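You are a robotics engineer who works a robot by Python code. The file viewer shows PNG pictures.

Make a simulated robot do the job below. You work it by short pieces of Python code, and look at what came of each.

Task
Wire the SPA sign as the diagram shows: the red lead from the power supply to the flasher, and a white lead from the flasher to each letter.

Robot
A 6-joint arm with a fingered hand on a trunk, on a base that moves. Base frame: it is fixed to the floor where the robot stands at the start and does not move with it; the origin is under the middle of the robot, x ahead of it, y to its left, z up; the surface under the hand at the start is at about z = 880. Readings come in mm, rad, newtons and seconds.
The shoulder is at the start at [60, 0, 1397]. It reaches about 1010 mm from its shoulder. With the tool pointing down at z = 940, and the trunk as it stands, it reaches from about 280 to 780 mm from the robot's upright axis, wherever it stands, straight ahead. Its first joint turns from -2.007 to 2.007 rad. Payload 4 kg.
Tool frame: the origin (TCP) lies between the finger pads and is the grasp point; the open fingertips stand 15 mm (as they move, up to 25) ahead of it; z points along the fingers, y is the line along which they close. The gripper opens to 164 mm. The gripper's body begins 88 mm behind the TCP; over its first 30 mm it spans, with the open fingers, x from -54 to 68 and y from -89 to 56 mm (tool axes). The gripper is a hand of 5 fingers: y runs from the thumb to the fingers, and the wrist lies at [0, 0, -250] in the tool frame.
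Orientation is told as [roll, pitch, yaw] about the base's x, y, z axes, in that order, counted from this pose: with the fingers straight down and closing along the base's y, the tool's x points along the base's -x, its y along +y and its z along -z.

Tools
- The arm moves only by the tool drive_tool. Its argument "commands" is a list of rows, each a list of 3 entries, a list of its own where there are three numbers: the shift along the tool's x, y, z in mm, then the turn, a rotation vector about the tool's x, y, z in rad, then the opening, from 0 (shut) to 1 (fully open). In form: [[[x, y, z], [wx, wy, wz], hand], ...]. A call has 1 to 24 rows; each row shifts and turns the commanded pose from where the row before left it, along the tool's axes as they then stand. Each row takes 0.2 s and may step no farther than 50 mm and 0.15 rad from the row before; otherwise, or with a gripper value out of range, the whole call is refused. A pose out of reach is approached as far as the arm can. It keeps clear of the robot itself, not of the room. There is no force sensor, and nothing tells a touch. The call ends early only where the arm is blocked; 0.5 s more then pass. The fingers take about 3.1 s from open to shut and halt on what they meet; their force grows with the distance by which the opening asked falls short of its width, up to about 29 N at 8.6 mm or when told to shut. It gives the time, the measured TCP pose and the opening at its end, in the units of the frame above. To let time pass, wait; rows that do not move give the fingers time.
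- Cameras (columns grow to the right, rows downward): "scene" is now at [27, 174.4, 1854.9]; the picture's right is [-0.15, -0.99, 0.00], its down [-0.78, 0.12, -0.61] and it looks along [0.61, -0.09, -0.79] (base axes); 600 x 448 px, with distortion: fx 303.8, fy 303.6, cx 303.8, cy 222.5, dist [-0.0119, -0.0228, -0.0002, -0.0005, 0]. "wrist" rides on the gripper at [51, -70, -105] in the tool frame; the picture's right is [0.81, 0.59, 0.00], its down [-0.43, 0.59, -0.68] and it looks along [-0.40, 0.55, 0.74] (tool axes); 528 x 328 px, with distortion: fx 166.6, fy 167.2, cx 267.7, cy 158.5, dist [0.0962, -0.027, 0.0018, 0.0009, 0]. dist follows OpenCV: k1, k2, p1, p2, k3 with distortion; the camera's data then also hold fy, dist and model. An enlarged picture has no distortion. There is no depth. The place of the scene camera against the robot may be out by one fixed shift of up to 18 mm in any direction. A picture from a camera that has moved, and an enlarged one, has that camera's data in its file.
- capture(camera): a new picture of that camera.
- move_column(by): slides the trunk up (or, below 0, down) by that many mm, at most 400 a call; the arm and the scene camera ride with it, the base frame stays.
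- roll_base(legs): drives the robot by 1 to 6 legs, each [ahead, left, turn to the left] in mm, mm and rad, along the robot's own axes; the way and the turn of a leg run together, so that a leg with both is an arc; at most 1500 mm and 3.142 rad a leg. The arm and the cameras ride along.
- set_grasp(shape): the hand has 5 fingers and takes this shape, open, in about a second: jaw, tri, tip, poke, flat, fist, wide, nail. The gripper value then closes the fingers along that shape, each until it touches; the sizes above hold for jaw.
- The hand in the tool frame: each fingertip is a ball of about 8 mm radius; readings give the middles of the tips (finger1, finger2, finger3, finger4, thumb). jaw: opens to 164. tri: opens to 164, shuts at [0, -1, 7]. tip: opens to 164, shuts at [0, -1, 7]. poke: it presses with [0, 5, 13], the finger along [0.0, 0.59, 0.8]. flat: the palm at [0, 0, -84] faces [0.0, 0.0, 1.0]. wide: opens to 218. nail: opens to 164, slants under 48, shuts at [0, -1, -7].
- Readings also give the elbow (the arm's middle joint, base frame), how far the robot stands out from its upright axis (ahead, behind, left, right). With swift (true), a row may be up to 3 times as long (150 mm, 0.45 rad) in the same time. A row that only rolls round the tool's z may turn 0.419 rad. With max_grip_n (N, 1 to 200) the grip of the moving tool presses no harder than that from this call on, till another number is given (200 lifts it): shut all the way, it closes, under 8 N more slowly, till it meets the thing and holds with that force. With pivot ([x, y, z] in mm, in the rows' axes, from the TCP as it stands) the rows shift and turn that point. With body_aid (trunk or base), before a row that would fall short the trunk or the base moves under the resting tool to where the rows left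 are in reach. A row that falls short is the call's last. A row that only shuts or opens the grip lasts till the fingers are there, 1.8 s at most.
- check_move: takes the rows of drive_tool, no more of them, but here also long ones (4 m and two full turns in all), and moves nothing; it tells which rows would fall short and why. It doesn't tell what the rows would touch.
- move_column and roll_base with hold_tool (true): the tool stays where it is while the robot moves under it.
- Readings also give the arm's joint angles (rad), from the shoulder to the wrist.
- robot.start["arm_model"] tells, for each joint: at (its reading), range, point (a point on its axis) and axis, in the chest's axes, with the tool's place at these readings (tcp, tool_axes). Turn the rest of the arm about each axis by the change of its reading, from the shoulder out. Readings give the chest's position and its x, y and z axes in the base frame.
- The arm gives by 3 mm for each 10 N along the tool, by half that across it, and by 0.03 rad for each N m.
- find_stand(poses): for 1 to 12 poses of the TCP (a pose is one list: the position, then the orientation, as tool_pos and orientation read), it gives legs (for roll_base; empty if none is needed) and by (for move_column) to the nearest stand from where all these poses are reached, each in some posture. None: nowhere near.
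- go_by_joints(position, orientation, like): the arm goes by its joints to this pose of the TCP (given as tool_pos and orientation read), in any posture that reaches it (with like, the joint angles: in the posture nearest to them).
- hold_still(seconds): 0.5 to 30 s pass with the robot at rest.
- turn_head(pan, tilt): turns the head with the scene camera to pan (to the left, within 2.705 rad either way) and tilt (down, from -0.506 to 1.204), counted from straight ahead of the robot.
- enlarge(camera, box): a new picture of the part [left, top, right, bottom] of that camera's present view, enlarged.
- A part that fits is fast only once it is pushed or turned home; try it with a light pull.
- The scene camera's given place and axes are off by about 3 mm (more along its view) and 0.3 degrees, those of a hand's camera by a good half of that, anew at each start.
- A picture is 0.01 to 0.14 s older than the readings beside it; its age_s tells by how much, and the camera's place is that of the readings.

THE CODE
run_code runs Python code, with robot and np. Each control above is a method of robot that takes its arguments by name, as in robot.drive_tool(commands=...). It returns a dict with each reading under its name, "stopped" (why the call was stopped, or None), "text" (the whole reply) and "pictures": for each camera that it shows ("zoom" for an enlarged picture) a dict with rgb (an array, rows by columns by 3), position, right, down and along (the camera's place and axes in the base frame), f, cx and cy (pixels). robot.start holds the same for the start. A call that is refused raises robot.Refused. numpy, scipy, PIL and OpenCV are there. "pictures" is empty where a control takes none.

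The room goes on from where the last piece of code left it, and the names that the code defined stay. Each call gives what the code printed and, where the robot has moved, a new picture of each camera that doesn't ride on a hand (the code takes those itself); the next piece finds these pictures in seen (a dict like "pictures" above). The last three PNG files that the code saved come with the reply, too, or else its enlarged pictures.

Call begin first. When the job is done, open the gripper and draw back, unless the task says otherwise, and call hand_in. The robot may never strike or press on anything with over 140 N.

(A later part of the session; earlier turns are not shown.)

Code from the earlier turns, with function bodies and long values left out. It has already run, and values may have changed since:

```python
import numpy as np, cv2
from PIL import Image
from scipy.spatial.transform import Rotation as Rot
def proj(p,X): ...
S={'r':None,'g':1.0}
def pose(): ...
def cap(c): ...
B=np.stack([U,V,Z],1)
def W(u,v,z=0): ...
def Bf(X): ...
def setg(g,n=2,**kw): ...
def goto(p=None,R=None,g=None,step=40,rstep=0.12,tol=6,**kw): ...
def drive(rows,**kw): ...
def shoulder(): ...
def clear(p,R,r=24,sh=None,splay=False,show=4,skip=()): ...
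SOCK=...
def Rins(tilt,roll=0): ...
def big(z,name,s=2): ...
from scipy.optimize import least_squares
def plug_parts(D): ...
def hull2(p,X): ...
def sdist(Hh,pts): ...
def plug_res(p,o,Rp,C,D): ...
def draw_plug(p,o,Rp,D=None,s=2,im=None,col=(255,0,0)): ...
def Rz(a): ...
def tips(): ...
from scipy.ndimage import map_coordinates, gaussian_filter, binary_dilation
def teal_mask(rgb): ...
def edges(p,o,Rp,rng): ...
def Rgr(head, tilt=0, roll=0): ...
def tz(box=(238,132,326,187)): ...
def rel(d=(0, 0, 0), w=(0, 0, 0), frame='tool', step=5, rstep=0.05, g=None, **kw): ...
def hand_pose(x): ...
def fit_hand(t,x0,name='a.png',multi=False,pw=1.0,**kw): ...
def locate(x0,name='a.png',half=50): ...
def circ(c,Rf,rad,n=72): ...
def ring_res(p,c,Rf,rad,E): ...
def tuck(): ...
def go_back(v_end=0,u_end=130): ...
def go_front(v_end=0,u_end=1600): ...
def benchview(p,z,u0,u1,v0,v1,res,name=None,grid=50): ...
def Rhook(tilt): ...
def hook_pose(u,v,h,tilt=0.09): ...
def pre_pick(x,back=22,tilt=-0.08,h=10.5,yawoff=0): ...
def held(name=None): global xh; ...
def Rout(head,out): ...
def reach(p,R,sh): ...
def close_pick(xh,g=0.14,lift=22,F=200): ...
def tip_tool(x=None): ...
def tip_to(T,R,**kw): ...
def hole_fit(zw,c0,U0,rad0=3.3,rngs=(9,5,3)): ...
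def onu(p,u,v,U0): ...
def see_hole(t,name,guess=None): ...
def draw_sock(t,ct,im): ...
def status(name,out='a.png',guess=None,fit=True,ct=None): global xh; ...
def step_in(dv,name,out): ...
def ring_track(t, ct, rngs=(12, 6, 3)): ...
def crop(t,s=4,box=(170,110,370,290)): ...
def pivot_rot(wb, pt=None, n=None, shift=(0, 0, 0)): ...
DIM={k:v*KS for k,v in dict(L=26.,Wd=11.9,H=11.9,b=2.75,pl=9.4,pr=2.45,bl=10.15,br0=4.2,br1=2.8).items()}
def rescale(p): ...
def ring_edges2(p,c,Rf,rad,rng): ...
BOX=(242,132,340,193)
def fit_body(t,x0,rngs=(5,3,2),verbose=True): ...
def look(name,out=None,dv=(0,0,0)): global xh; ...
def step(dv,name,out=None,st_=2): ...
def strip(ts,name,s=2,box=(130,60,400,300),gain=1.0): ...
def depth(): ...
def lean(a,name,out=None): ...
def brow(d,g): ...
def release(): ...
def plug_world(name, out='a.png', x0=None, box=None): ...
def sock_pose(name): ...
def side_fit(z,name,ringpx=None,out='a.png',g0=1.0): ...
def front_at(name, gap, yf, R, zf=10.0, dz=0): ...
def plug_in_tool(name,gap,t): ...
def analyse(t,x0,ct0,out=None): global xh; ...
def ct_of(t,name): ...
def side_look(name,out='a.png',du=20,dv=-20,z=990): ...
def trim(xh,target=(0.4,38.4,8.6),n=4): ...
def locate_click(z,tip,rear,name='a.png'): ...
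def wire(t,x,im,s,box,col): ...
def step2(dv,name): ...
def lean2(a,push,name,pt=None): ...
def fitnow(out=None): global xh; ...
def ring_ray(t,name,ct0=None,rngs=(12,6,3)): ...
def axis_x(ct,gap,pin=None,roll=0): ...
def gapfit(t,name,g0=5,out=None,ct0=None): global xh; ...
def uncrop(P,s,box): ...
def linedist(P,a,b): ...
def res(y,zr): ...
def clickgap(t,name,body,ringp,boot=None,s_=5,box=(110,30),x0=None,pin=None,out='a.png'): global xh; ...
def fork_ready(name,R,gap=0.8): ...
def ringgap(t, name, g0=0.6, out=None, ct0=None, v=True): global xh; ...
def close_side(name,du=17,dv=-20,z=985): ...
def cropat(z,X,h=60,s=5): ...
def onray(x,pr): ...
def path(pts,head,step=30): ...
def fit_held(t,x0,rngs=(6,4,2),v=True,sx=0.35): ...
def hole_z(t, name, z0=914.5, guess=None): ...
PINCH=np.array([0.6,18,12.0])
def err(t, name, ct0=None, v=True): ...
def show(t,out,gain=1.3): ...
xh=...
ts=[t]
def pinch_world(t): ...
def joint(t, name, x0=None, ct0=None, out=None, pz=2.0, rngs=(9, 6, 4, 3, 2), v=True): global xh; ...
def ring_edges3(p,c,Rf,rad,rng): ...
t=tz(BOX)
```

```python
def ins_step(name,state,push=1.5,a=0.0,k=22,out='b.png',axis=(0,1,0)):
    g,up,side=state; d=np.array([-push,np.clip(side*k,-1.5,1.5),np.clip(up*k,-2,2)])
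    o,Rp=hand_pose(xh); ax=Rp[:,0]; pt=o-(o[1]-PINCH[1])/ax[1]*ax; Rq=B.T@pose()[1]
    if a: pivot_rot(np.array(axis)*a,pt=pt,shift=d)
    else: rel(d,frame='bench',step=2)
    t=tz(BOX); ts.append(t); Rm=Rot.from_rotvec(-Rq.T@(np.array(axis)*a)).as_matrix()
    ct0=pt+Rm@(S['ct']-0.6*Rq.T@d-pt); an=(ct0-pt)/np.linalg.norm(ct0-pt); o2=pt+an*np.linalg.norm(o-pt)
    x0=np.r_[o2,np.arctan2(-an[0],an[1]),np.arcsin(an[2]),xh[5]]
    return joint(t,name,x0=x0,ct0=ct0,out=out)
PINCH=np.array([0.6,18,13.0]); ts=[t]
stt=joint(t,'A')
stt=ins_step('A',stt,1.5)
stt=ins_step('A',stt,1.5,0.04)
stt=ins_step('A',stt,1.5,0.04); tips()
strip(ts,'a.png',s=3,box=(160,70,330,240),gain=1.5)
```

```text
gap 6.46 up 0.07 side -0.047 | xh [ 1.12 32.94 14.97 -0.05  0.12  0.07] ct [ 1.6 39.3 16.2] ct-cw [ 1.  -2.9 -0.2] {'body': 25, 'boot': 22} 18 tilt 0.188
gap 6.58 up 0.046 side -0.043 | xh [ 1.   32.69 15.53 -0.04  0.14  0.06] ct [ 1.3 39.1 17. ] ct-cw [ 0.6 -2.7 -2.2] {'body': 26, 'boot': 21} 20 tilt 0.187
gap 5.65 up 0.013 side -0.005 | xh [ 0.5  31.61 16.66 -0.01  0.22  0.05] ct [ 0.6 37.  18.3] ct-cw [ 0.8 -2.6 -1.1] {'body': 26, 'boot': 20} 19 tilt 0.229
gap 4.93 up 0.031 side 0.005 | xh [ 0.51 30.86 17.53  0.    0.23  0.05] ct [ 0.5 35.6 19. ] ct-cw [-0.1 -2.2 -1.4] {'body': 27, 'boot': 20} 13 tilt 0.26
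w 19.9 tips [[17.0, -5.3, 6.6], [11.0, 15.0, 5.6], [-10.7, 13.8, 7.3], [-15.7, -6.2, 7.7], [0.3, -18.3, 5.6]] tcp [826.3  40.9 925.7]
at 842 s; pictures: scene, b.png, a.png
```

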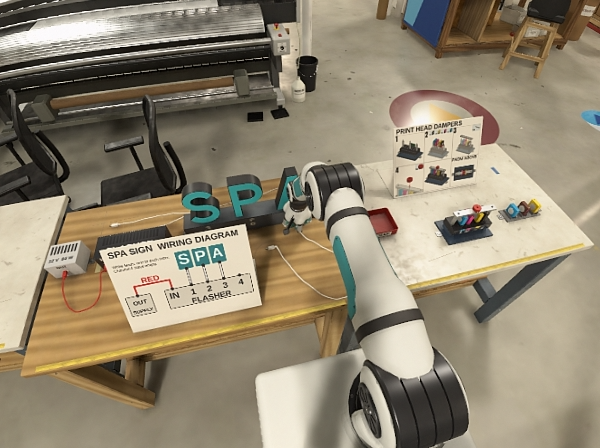

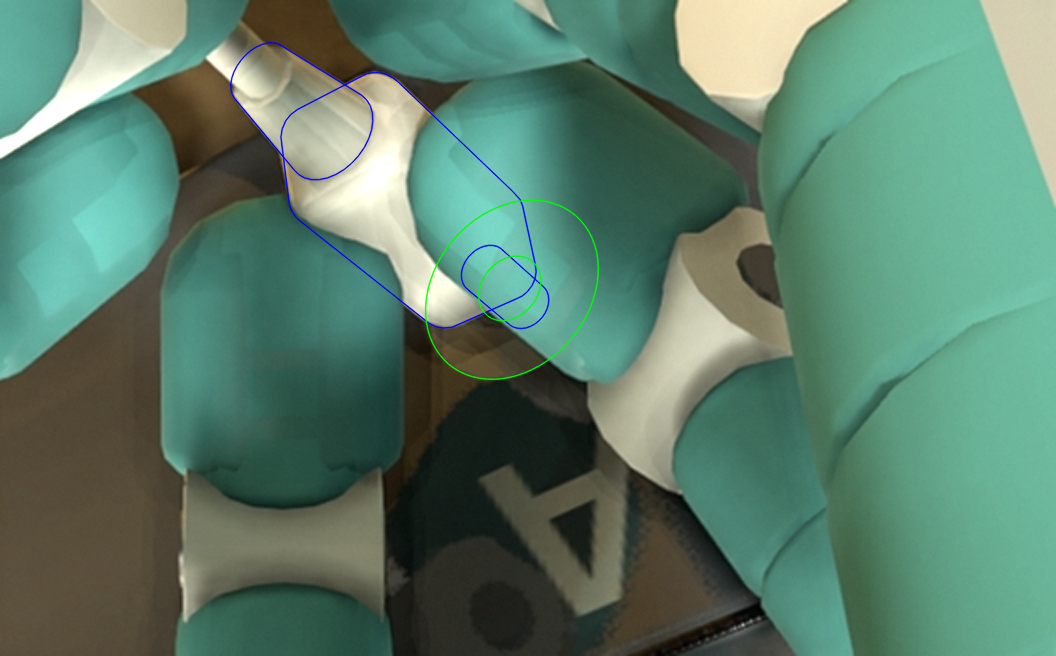

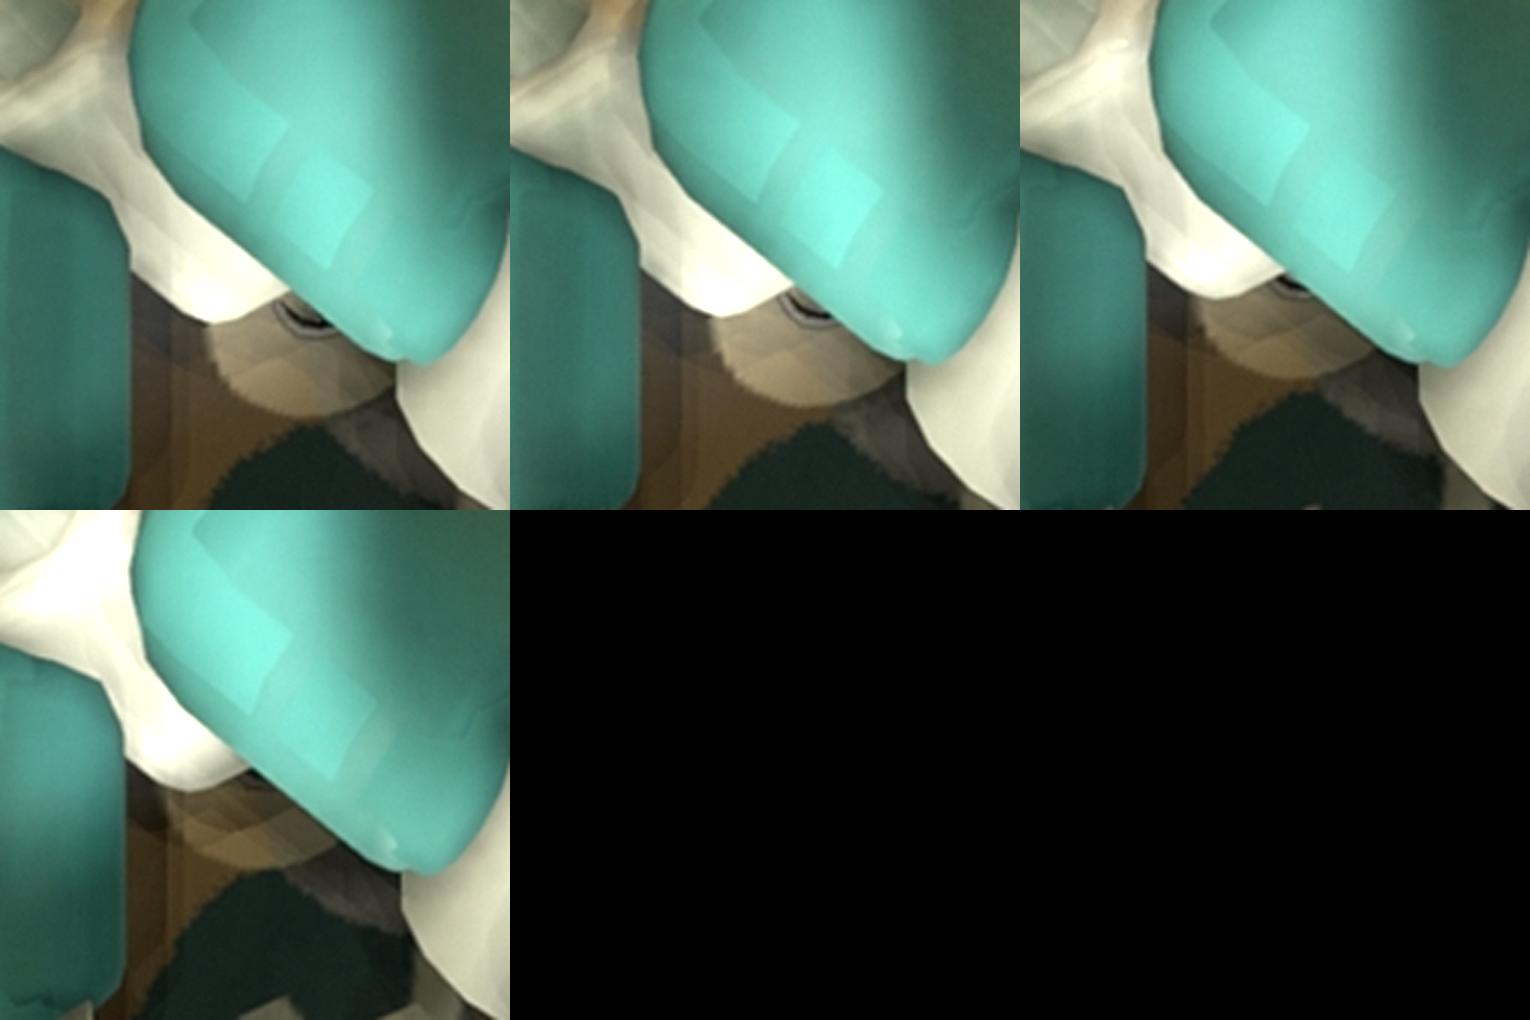

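```python
ts=[t]; PINCH=np.array([0.6,18,14.0])
stt=ins_step('A',(stt[0],-0.03,0),1.5,0.03)
stt=ins_step('A',(stt[0],-0.02,stt[2]),1.5,0.03); tips()
strip(ts[1:],'a.png',s=3,box=(140,50,310,220),gain=1.5)
```

```text
gap 4.81 up 0.057 side 0.009 | xh [ 0.34 30.35 17.42  0.    0.24  0.03] ct [ 0.3 34.9 18.9] ct-cw [-0.2 -2.3 -1.5] {'body': 27, 'boot': 19} 11 tilt 0.294
gap 4.24 up 0.064 side 0.013 | xh [ 0.14 29.86 17.3   0.    0.26  0.03] ct [-0.  33.8 18.8] ct-cw [ 0.  -1.8 -2.5] {'body': 27, 'boot': 19} 9 tilt 0.321
w 19.6 tips [[17.0, -5.3, 6.6], [10.6, 14.0, 6.0], [-11.1, 13.6, 6.3], [-15.7, -6.2, 7.7], [-0.4, -17.8, 7.0]] tcp [826.7  38.8 924.2]
at 844 s; pictures: scene, b.png, a.png
```

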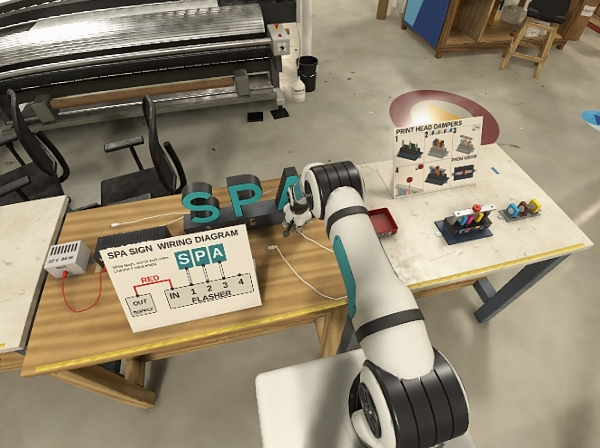

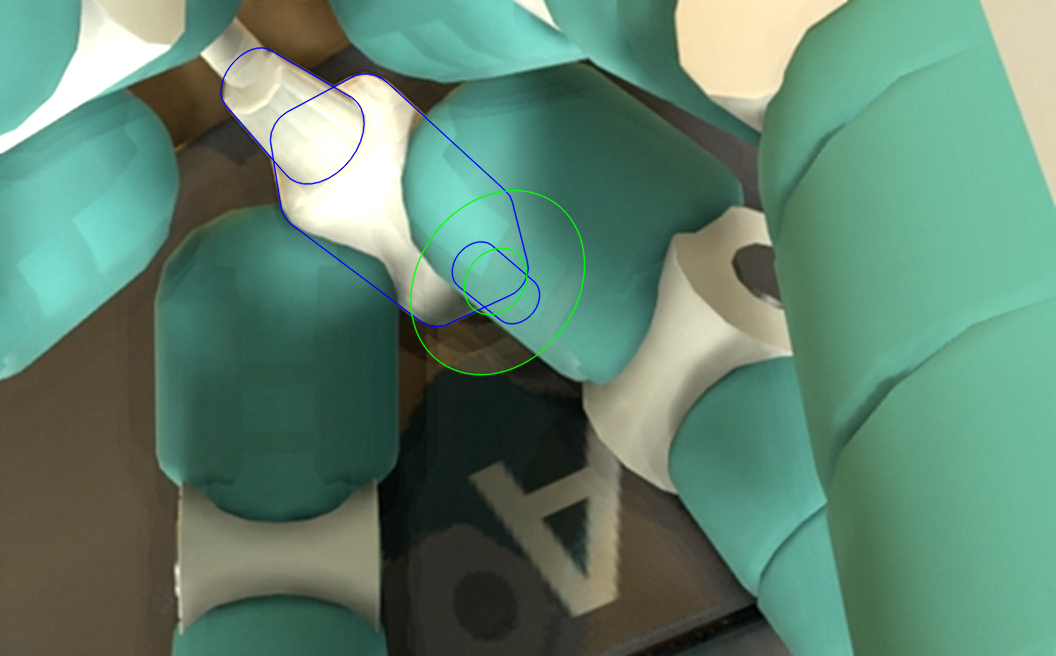

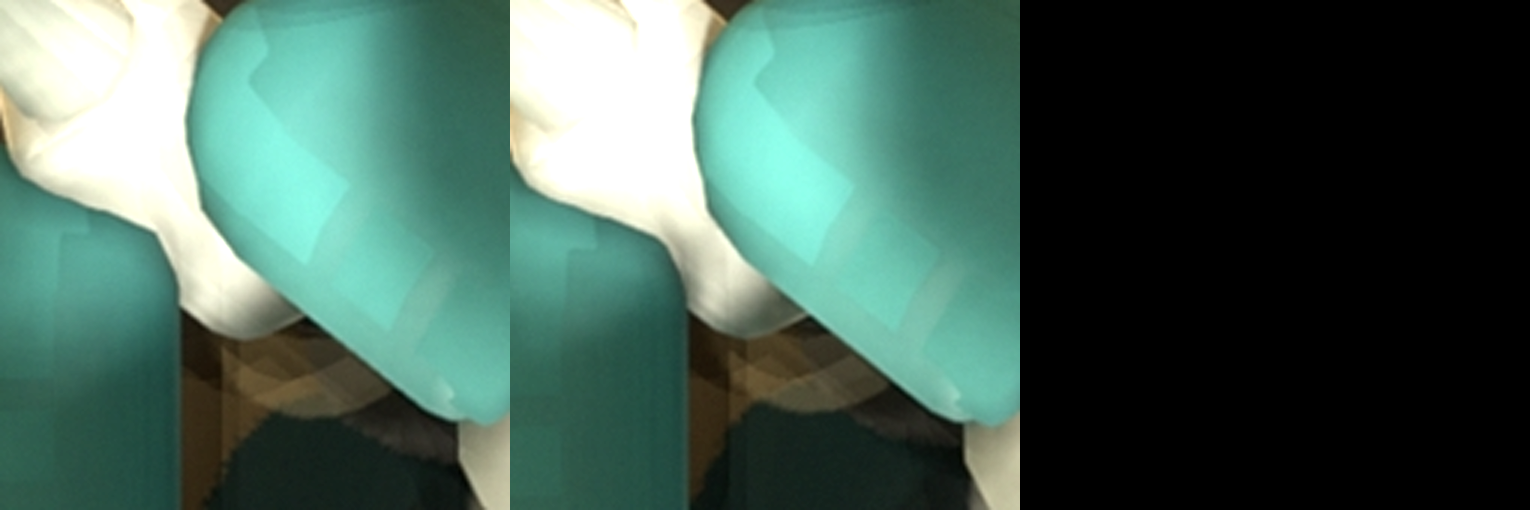

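```python
ts=[t]
drive([brow([2.0,0,0.5],S['g']),brow([0,0,0],0.165)]); t=tz(BOX); ts.append(t); tips()
drive([brow([3,0,0],0.215)]); t=tz(BOX); ts.append(t); tips()
drive([brow([4,0,0],0.25)]); t=tz(BOX); ts.append(t); tips()
drive([brow([6,0,2],0.25),brow([6,0,2],0.25)]); t=tz(BOX); ts.append(t); tips()
strip(ts,'a.png',s=2,box=(110,20,360,250),gain=1.4)
y=ringgap(t,'A',3,out='b.png')
```

```text
w 28.7 tips [[20.7, -7.3, 6.9], [11.5, 18.4, 6.3], [-10.4, 17.7, 5.2], [-20.1, -6.9, 6.7], [0.4, -21.7, 6.3]] tcp [825.7  39.7 925. ]
w 37.4 tips [[23.8, -7.8, 6.6], [10.7, 23.2, 5.4], [-10.8, 21.9, 4.7], [-24.1, -7.7, 7.1], [0.1, -28.8, 6.4]] tcp [829.2  40.7 924.1]
w 42.7 tips [[27.3, -8.8, 7.4], [11.2, 27.0, 6.1], [-11.3, 27.3, 5.5], [-26.9, -9.3, 6.5], [-0.1, -28.2, 4.8]] tcp [832.4  39.4 923. ]
w 41.6 tips [[27.3, -8.8, 7.4], [7.9, 25.2, 5.3], [-8.3, 26.3, 5.7], [-26.9, -9.3, 6.5], [-0.1, -28.2, 4.8]] tcp [841.4  39.1 932. ]
gap 6.22 ct [ 1.5 48.6 31.2] ang [-0.005  0.012 -0.003] 37 0 0.11
at 848 s; pictures: scene, a.png, b.png
```

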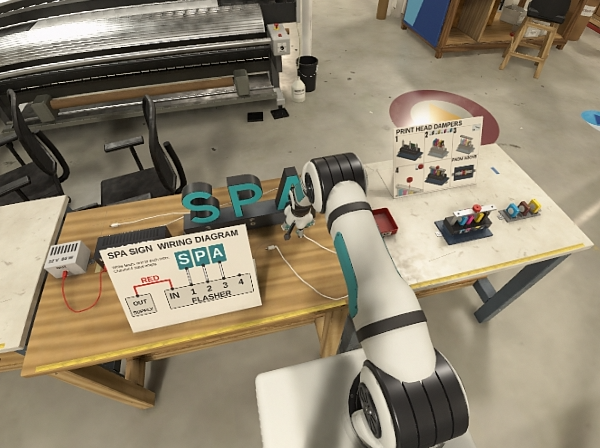

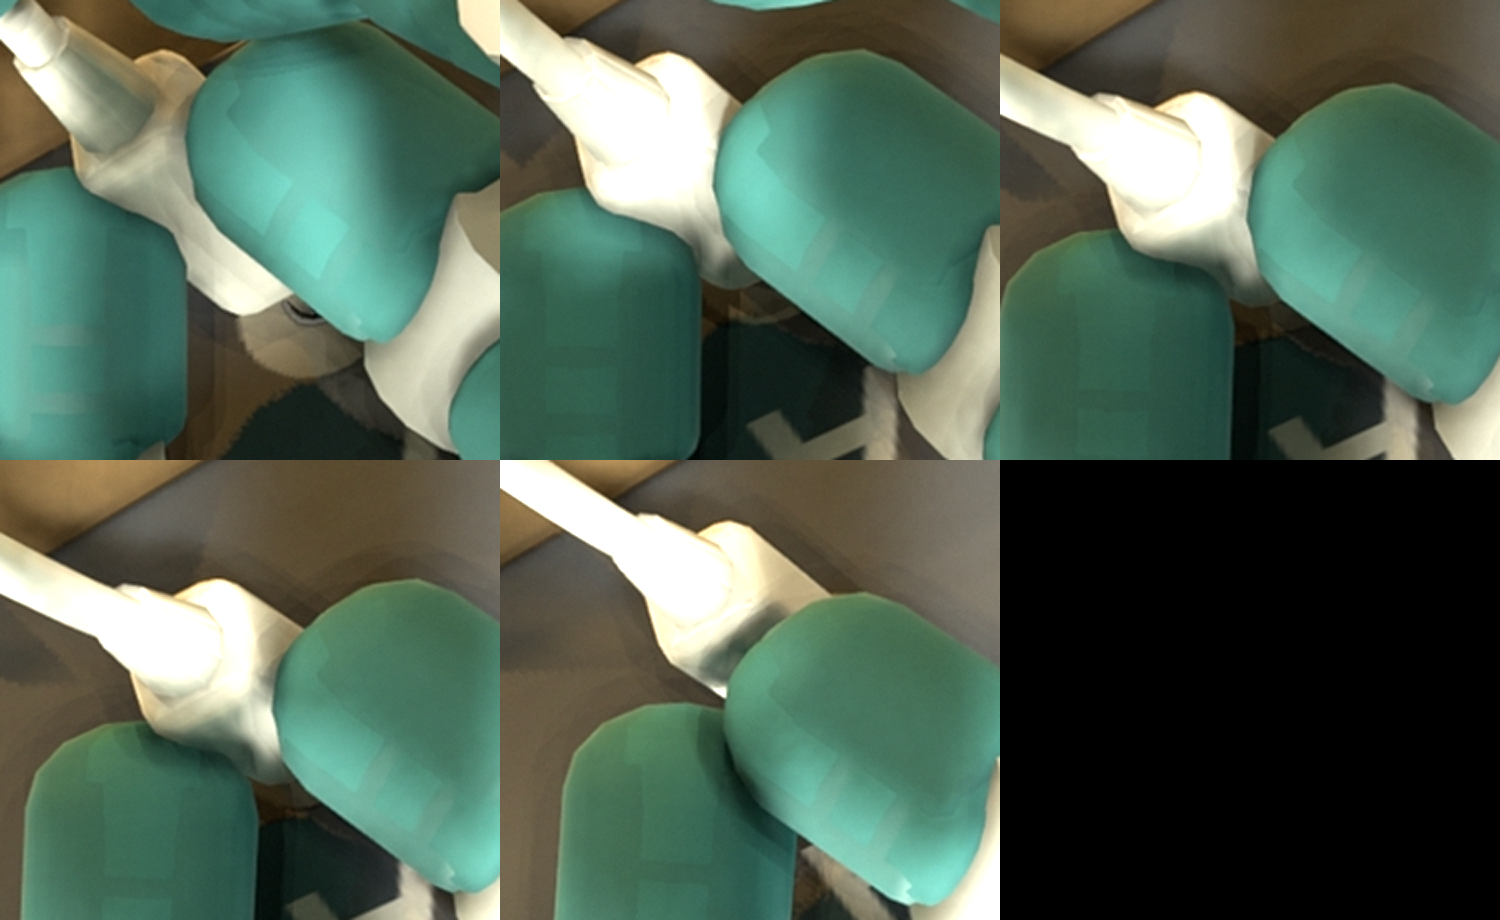

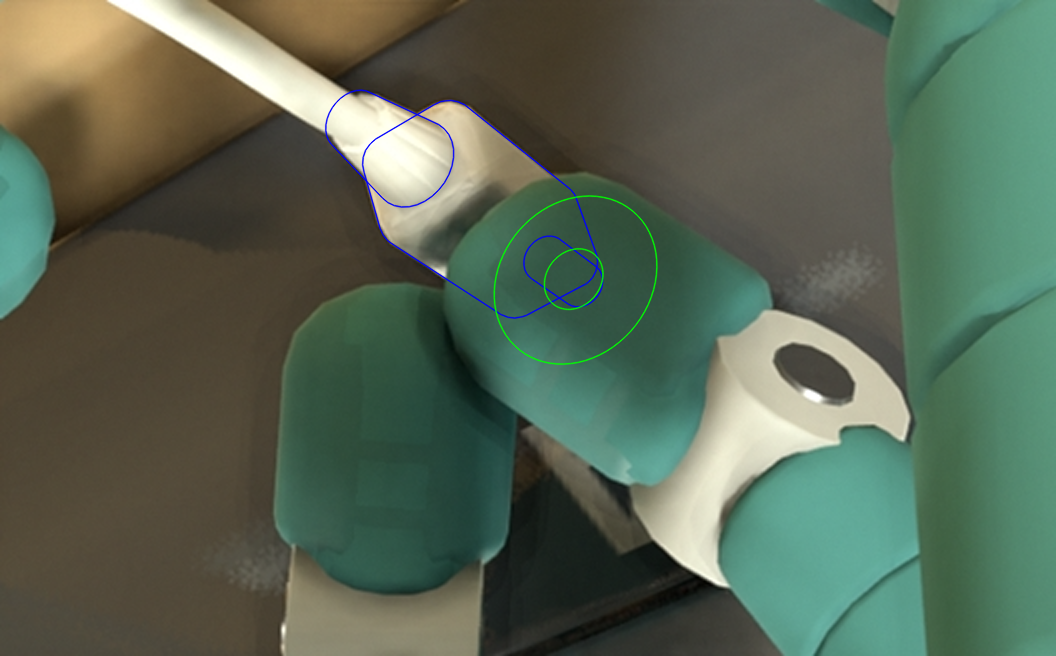

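```python
drive([brow([4,0,6],0.25),brow([4,0,6],0.25)]); tips()
setg(0.36,1); tips()
t=tz(BOX); y=ringgap(t,'A',4,out='b.png'); w=cap('wrist'); big(w,'a.png',2)
```

```text
w 42.2 tips [[27.3, -8.8, 7.4], [17.2, 22.7, 6.0], [-15.2, 23.4, 5.0], [-26.9, -9.3, 6.5], [-0.1, -28.2, 4.8]] tcp [849.9  37.6 943. ]
w 59.6 tips [[34.3, -11.2, 6.9], [22.2, 30.2, 5.7], [-22.0, 30.0, 5.1], [-35.6, -12.1, 6.8], [0.1, -37.8, 5.9]] tcp [849.5  37.7 943. ]
gap 1.07 ct [-0.3 47.5 44.2] ang [-0.06  -0.014  0.018] 58 26 0.25
at 850 s; pictures: scene, b.png, a.png
```

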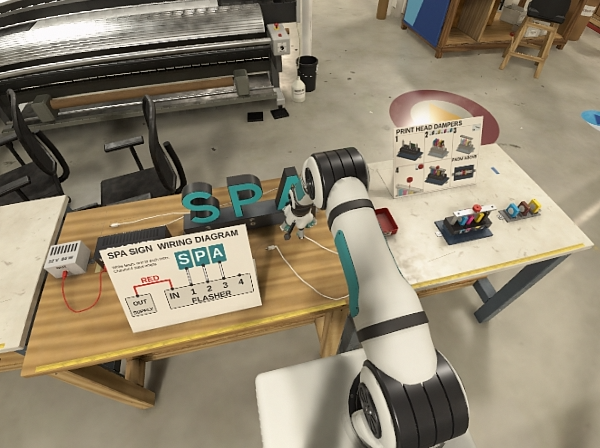

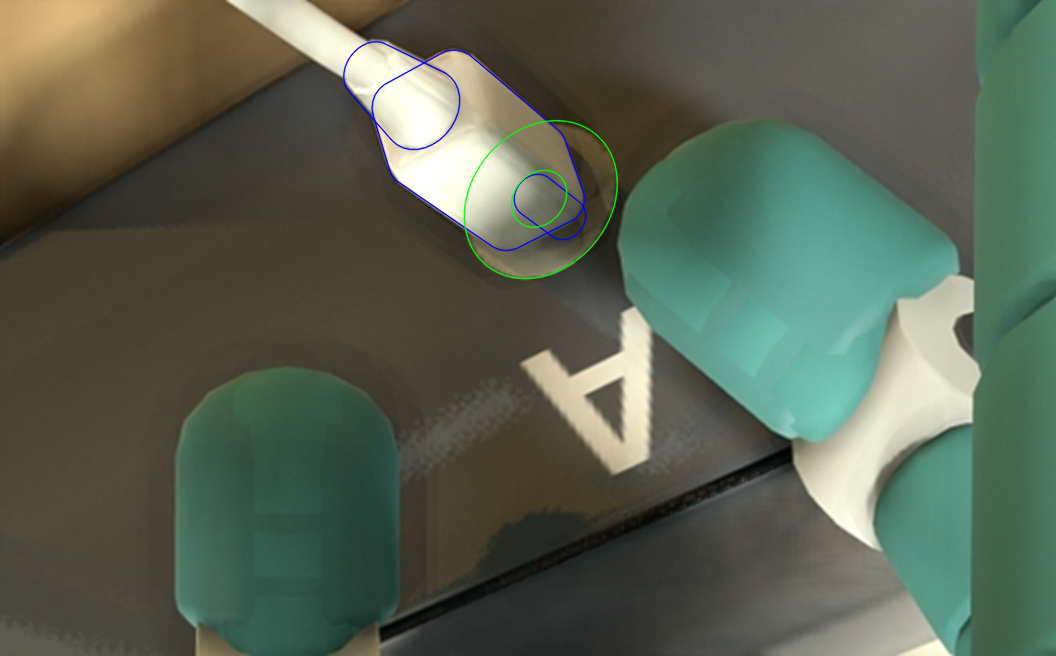

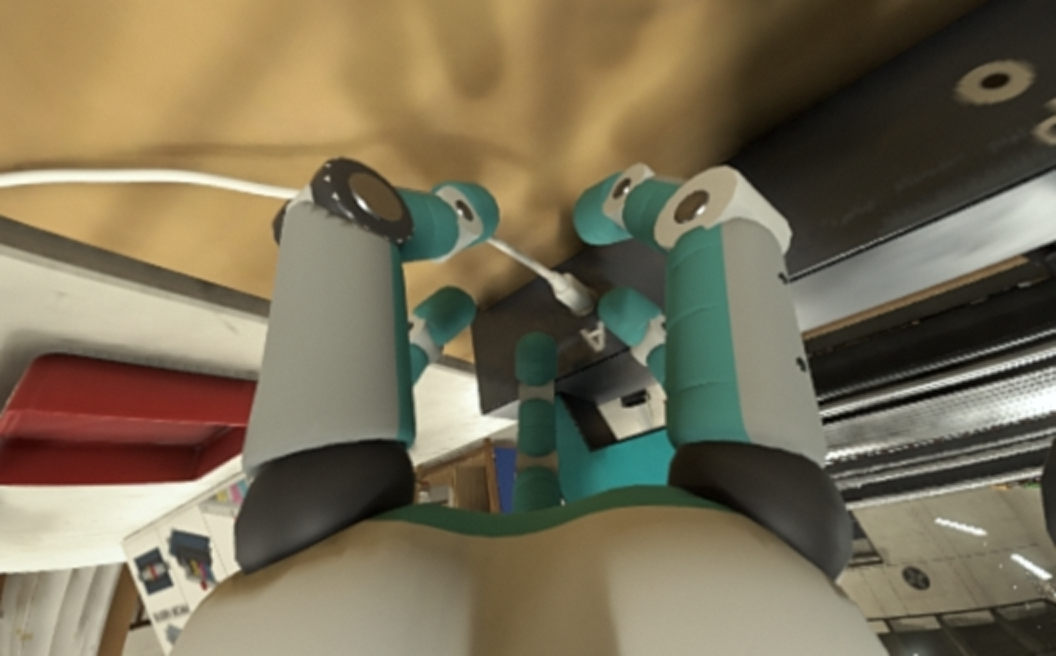

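```python
def fork_set(name,R,gap=1.0,yf=47.5,zf=9.5,g1=0.18,g2=0.08):
    setg(g1,1,max_grip_n=8)
    goto(front_at(name,gap,yf+2,R,zf=zf,dz=22),R,step=10,rstep=0.06)
    t=tz(BOX); pr=plug_in_tool(name,gap,t); x=fit_hand(t,pr,None,pw=0.0); o=onray(x,pr); print('pred',pr[:3],'on ray',o)
    ax=(B.T@R).T@np.array([-1.,0,0]); tgt=np.array([0.5,yf,zf+(yf-16)*ax[2]/ax[1]]); d=(o+pr[:3])/2*np.array([0,1,1])+o*np.array([1,0,0])-tgt
    rel(d*0.6,step=6); t=tz(BOX); pr=plug_in_tool(name,gap,t); x=fit_hand(t,pr,None,pw=0.0); o=onray(x,pr); print('pred',pr[:3],'on ray',o)
    rel(o-tgt,step=4); t=tz(BOX); pr=plug_in_tool(name,gap,t); x=fit_hand(t,pr,'b.png',pw=0.0); o=onray(x,pr); print('pred',pr[:3],'on ray',o,'target',tgt)
    return t
R=Rins(0.2)
t=fork_set('A',R); tips()
```

```text
in hand [ 1.878 39.248 33.462  0.049  0.291 -0.003] tip [ 1.449 48.072 36.104] 46 (46, 0.016347834833992617)
pred [ 0.72  43.183 37.968] on ray [ 0.252 42.868 38.05 ]
in hand [ 1.943 42.561 21.066  0.019  0.224  0.025] tip [ 1.774 51.55  23.114] 54 (54, 0.12024496982079547)
pred [ 1.298 46.642 23.31 ] on ray [ 0.718 45.374 24.217]
in hand [ 1.489 47.312 14.698 -0.027  0.115  0.216] tip [ 1.738 56.469 15.754] 52 (58, 0.0893909490466645)
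pred [ 0.482 49.448 16.122] on ray [ 0.726 49.121 16.544] target [ 0.5   47.5   15.885]
w 29.5 tips [[20.8, -7.1, 6.7], [13.8, 18.3, 6.5], [-14.1, 17.7, 6.9], [-20.5, -7.2, 7.3], [-0.5, -23.2, 5.8]] tcp [836.2  41.2 921.5]
at 854 s; pictures: scene, b.png
```

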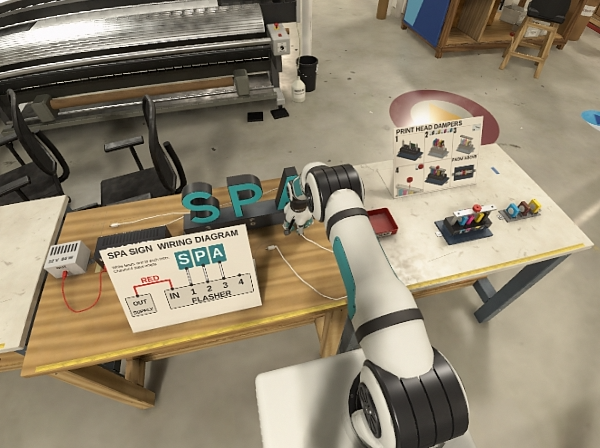

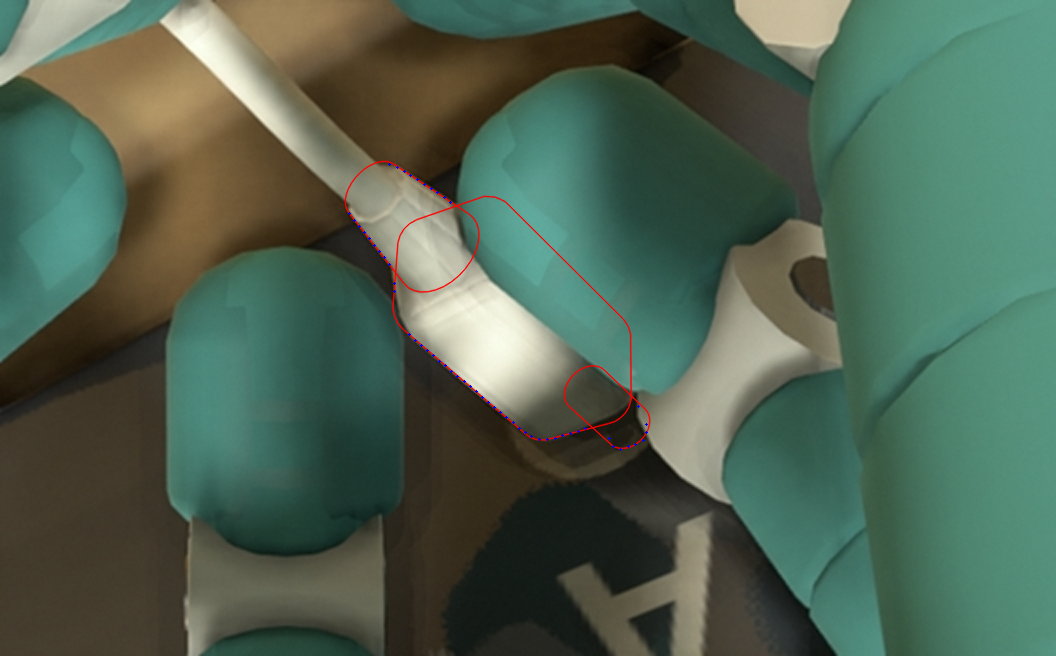

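```python
def rg(t,name,g0=0.6,out=None):
    global xh
    cw=ct_of(t,name); Rf=t['tool'][1].T@B
    def ps(y):
        Rp=Rf@Rz(np.pi+y[5])@Rot.from_euler('y',-y[4]).as_matrix()@Rot.from_euler('x',y[6]).as_matrix(); return y[:3]-y[3]*Rp[:,0],Rp
    y=np.r_[cw,g0,0,0,S.get('roll',0)]
    for rng in (10,7,4,3,2):
        o,Rp=ps(y); a=Rp[:,0]; xh=np.r_[o,np.arctan2(-a[0],a[1]),np.arcsin(a[2]),0]
        C=edges(t,o,Rp,rng); C={'body':C['body']}; E=ring_edges3(t,y[:3],Rf,9.1,min(rng,7))
        def f(y):
            r=np.r_[plug_res(t,*ps(y),C,DIM),ring_res(t,y[:3],Rf,9.1,E) if len(E) else []]; r=np.sign(r)*np.sqrt(np.log1p((r/0.7)**2))*0.7/0.6
            return np.r_[r,(y[:3]-cw)/1.5,y[4]/0.02,y[5]/0.03,(y[6]-S.get('roll',0))/0.15,(y[3]-g0)/4]
        y=least_squares(f,y,x_scale=[1,1,1,1,.04,.04,.04],max_nfev=30).x
    print('gap',round(y[3],2),'ct',y[:3].round(1),'ang',y[4:].round(3),len(C['body']),len(E),'tilt',round(Rf[1,2],3),'tcp',Bf(t['tool'][0]).round(1),'f2f3',S['r']['fingertips'][1:3])
    if out: Image.fromarray(draw_sock(t,y[:3],draw_plug(t,*ps(y),col=(0,0,255)))).save(out)
    return y
y=rg(t,'A',1.0)
rel((-1.5,0,0),frame='bench',step=2)
setg(0.08,1,max_grip_n=8); tips(); t=tz(BOX); ts=[t]; y=rg(t,'A',1.0)
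for i in range(5):
    rel((-2.2,0,0.4),frame='bench',step=3); t=tz(BOX); ts.append(t); y=rg(t,'A',1.0,'b.png')
strip(ts,'a.png',s=2,box=(110,40,370,290),gain=1.5)
```

```text
gap 1.5 ct [ 0.9 49.5 16.3] ang [0.013 0.007 0.063] 31 17 tilt 0.199 tcp [836.9  40.6 920.8] f2f3 [[13.8, 18.3, 6.5], [-14.1, 17.7, 6.9]]
w 12.7 tips [[9.0, -2.8, 3.1], [8.0, 10.4, 5.5], [-7.5, 8.2, 4.2], [-8.6, -2.7, 4.0], [0.4, -11.6, 4.7]] tcp [835.8  40.9 921.8]
gap 1.6 ct [ 0.7 48.2 16.9] ang [-0.001 -0.009  0.061] 26 17 tilt 0.201 tcp [835.5  41.4 922.2] f2f3 [[8.0, 10.4, 5.5], [-7.5, 8.2, 4.2]]
gap -1.49 ct [ 0.9 45.9 15.8] ang [ 0.016 -0.021  0.188] 27 18 tilt 0.199 tcp [833.9  42.  920.8] f2f3 [[8.0, 9.0, 5.9], [-7.7, 9.2, 4.2]]
gap 0.13 ct [ 0.5 46.  16.9] ang [ 0.004 -0.016 -0.015] 24 17 tilt 0.195 tcp [833.2  41.9 921.1] f2f3 [[8.0, 9.0, 5.9], [-7.7, 9.2, 4.2]]
gap 2.66 ct [ 0.7 43.8 15.8] ang [ 0.003 -0.018  0.014] 23 17 tilt 0.194 tcp [830.7  40.3 921.7] f2f3 [[9.1, 8.5, 4.0], [-8.3, 7.3, 5.1]]
gap 2.74 ct [ 0.7 43.9 15.8] ang [ 0.004 -0.015  0.047] 24 19 tilt 0.192 tcp [830.5  40.4 921.8] f2f3 [[8.2, 9.1, 5.0], [-9.7, 8.0, 4.4]]
gap 2.47 ct [ 0.1 44.3 16.9] ang [ 0.004 -0.013  0.035] 24 17 tilt 0.188 tcp [831.2  41.3 922.9] f2f3 [[9.0, 8.6, 5.5], [-9.7, 8.0, 4.4]]
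at 860 s; pictures: scene, b.png, a.png
```

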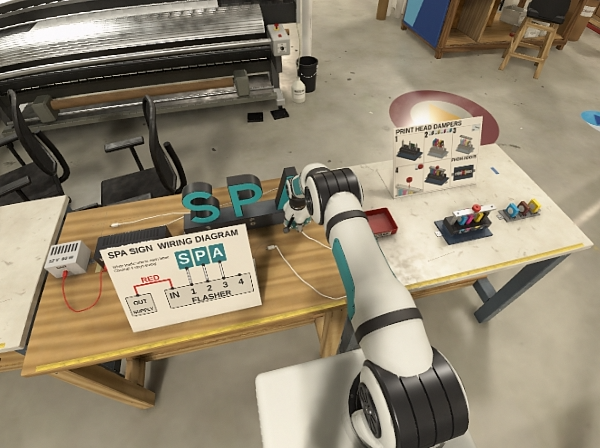

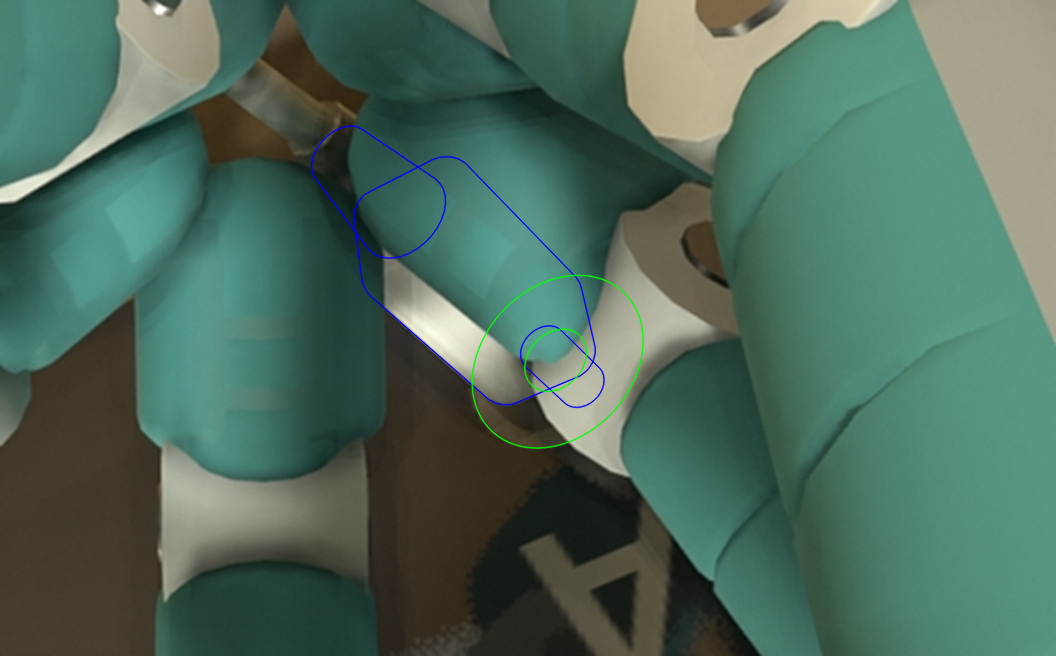

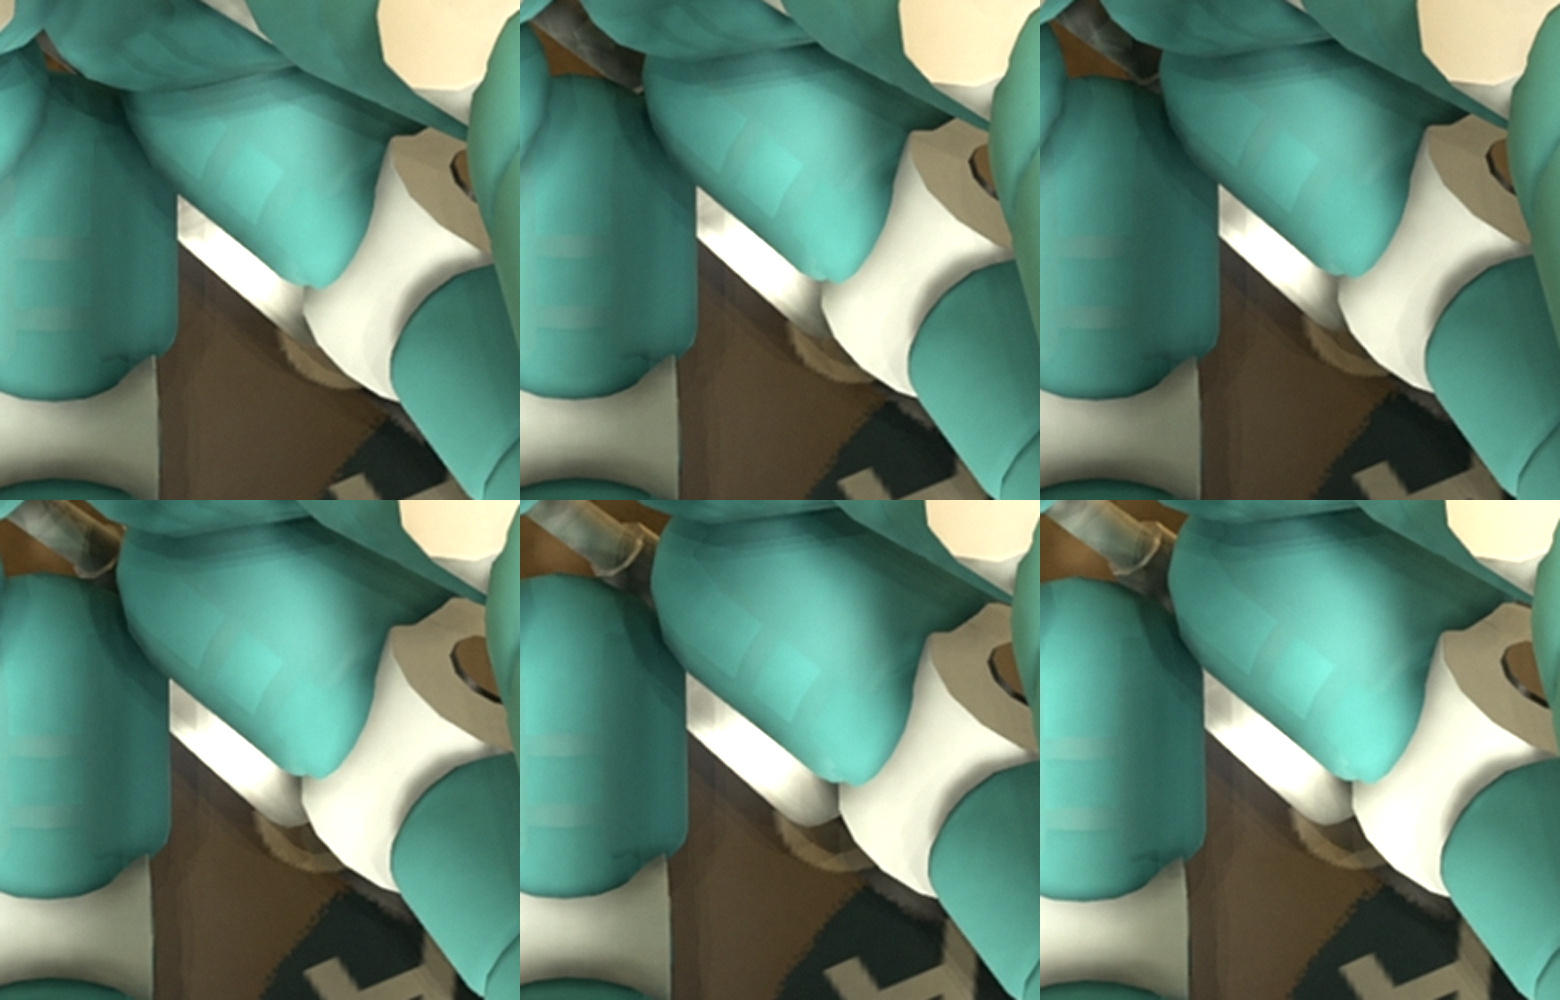

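```python
ts=[t]
for d in [(-1,0,2),(-1,-2,0),(0,4,0),(0,-2,0),(-1,0,1.5)]:
    rel(d,frame='bench',step=2); t=tz(BOX); ts.append(t); y=rg(t,'A',1.0,'b.png')
strip(ts,'a.png',s=2,box=(110,40,370,290),gain=1.5)
```

```text
gap 2.16 ct [ 0.4 44.4 17.8] ang [ 0.    -0.001  0.043] 23 15 tilt 0.187 tcp [831.3  42.4 923.9] f2f3 [[9.2, 10.6, 6.7], [-9.3, 9.3, 6.6]]
gap 0.99 ct [ 0.2 43.9 18.1] ang [ 0.002 -0.019  0.058] 23 19 tilt 0.187 tcp [832.1  40.7 924.2] f2f3 [[9.2, 12.2, 6.2], [-9.3, 9.3, 6.6]]
gap 1.32 ct [ 0.3 44.6 19.1] ang [ 0.002 -0.001  0.   ] 23 17 tilt 0.188 tcp [831.8  41.1 924.7] f2f3 [[9.2, 11.5, 7.1], [-9.2, 10.4, 5.6]]
gap 1.46 ct [ 0.3 44.  18.4] ang [ 0.    -0.003 -0.032] 22 16 tilt 0.186 tcp [831.2  41.1 925.3] f2f3 [[9.2, 11.5, 7.1], [-9.2, 10.4, 5.6]]
gap 0.08 ct [ 0.2 44.3 20.5] ang [-0.009  0.028  0.126] 20 17 tilt 0.186 tcp [831.6  40.7 926.9] f2f3 [[9.2, 11.5, 7.1], [-9.2, 10.4, 5.6]]
at 864 s; pictures: scene, b.png, a.png
```

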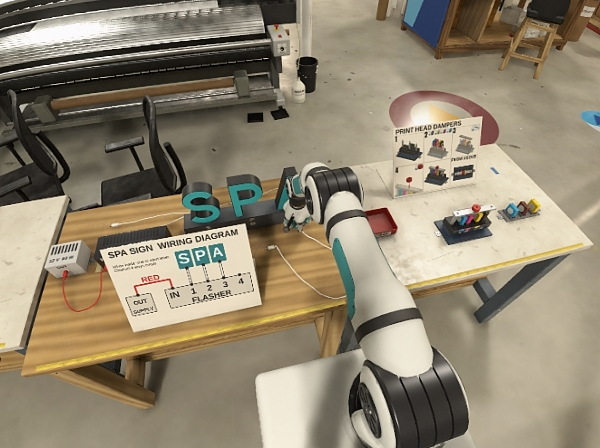

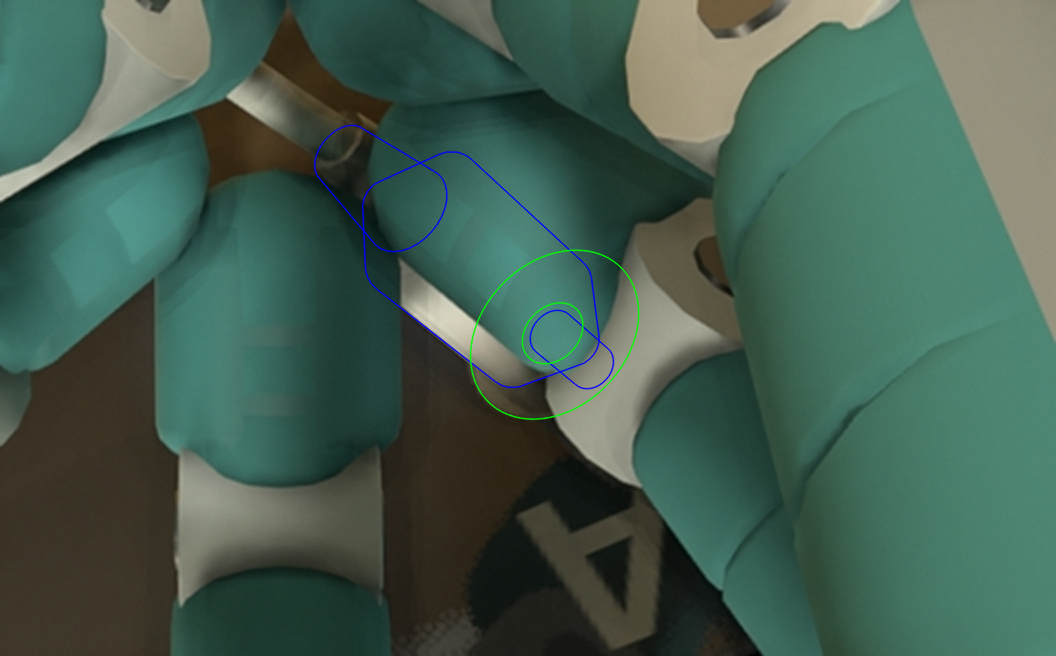

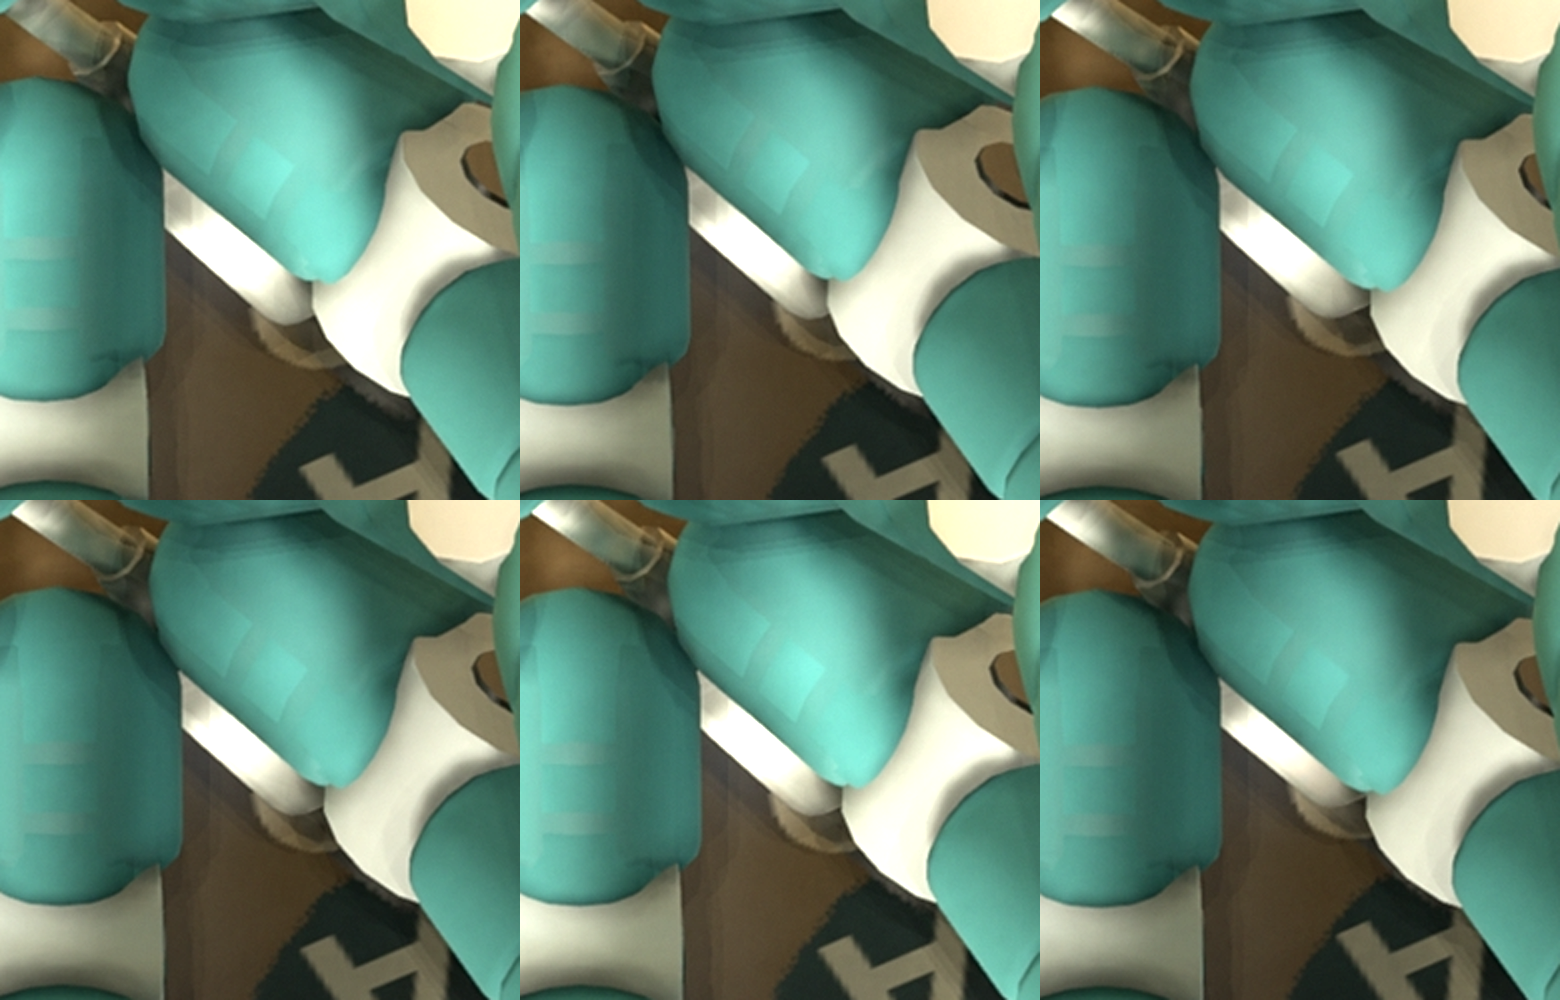

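```python
for d in [(0,-2,0.7),(0,4,0),(0,-2,0)]:
    rel(d,frame='bench',step=2); t=tz(BOX); y=rg(t,'A',0.3)
def let_go(back=9,dz=-3):
    rel((back,0,dz),frame='bench',step=3); tips()
    drive([brow([2,0,0],0.13),brow([3,0,1],0.19),brow([3,0,4],0.25),brow([3,0,6],0.25),brow([3,0,8],0.25),brow([0,0,12],0.3)]); tips()
let_go()
goto(W(860,40,990),Rins(0.05),step=15,rstep=0.05)
for du,dv in ((45,-20),(55,-20),(65,-20)):
    print(du,clear(np.array([784+du,40+dv,975]),Rgr(np.radians(126)),44,shoulder()))
```

```text
gap 0.02 ct [-0.3 44.3 20.5] ang [-0.006  0.016  0.104] 20 17 tilt 0.185 tcp [832.4  40.6 926.8] f2f3 [[9.2, 11.5, 7.1], [-8.5, 11.0, 6.5]]
gap -0.33 ct [ 0.4 45.  20.9] ang [-0.008  0.025  0.153] 21 17 tilt 0.185 tcp [832.6  41.1 926.9] f2f3 [[8.6, 13.1, 7.1], [-8.6, 11.9, 6.6]]
gap -0.05 ct [ 0.3 44.7 20.6] ang [-0.008  0.025  0.111] 21 17 tilt 0.185 tcp [832.3  40.8 926.9] f2f3 [[9.7, 12.2, 7.2], [-8.6, 11.9, 6.6]]
w 12.8 tips [[15.0, -5.1, 7.2], [7.7, 15.3, 8.3], [-9.0, 15.2, 8.5], [-14.0, -5.8, 6.5], [-0.4, -14.2, 6.9]] tcp [836.4  40.2 925.2]
w 48.8 tips [[31.4, -9.7, 6.2], [19.1, 27.2, 7.9], [-18.4, 29.0, 7.1], [-31.3, -9.5, 5.7], [0.4, -32.7, 6.8]] tcp [844.6  39.5 955.2]
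45 [('letters', 'f2', -22.7), ('sign', 'f2', 7.6), ('table', 'f1', 79.5), ('card', 'cam', 145.4)]
55 [('letters', 'f2', -12.7), ('sign', 'f2', 11.6), ('table', 'f1', 79.5), ('card', 'cam', 137.0)]
65 [('letters', 'f2', -2.7), ('sign', 'f2', 18.4), ('table', 'f1', 79.5), ('card', 'cam', 128.8)]
at 870 s; pictures: scene, 1114_zoom.png, 1116_zoom.png, 1118_zoom.png
```

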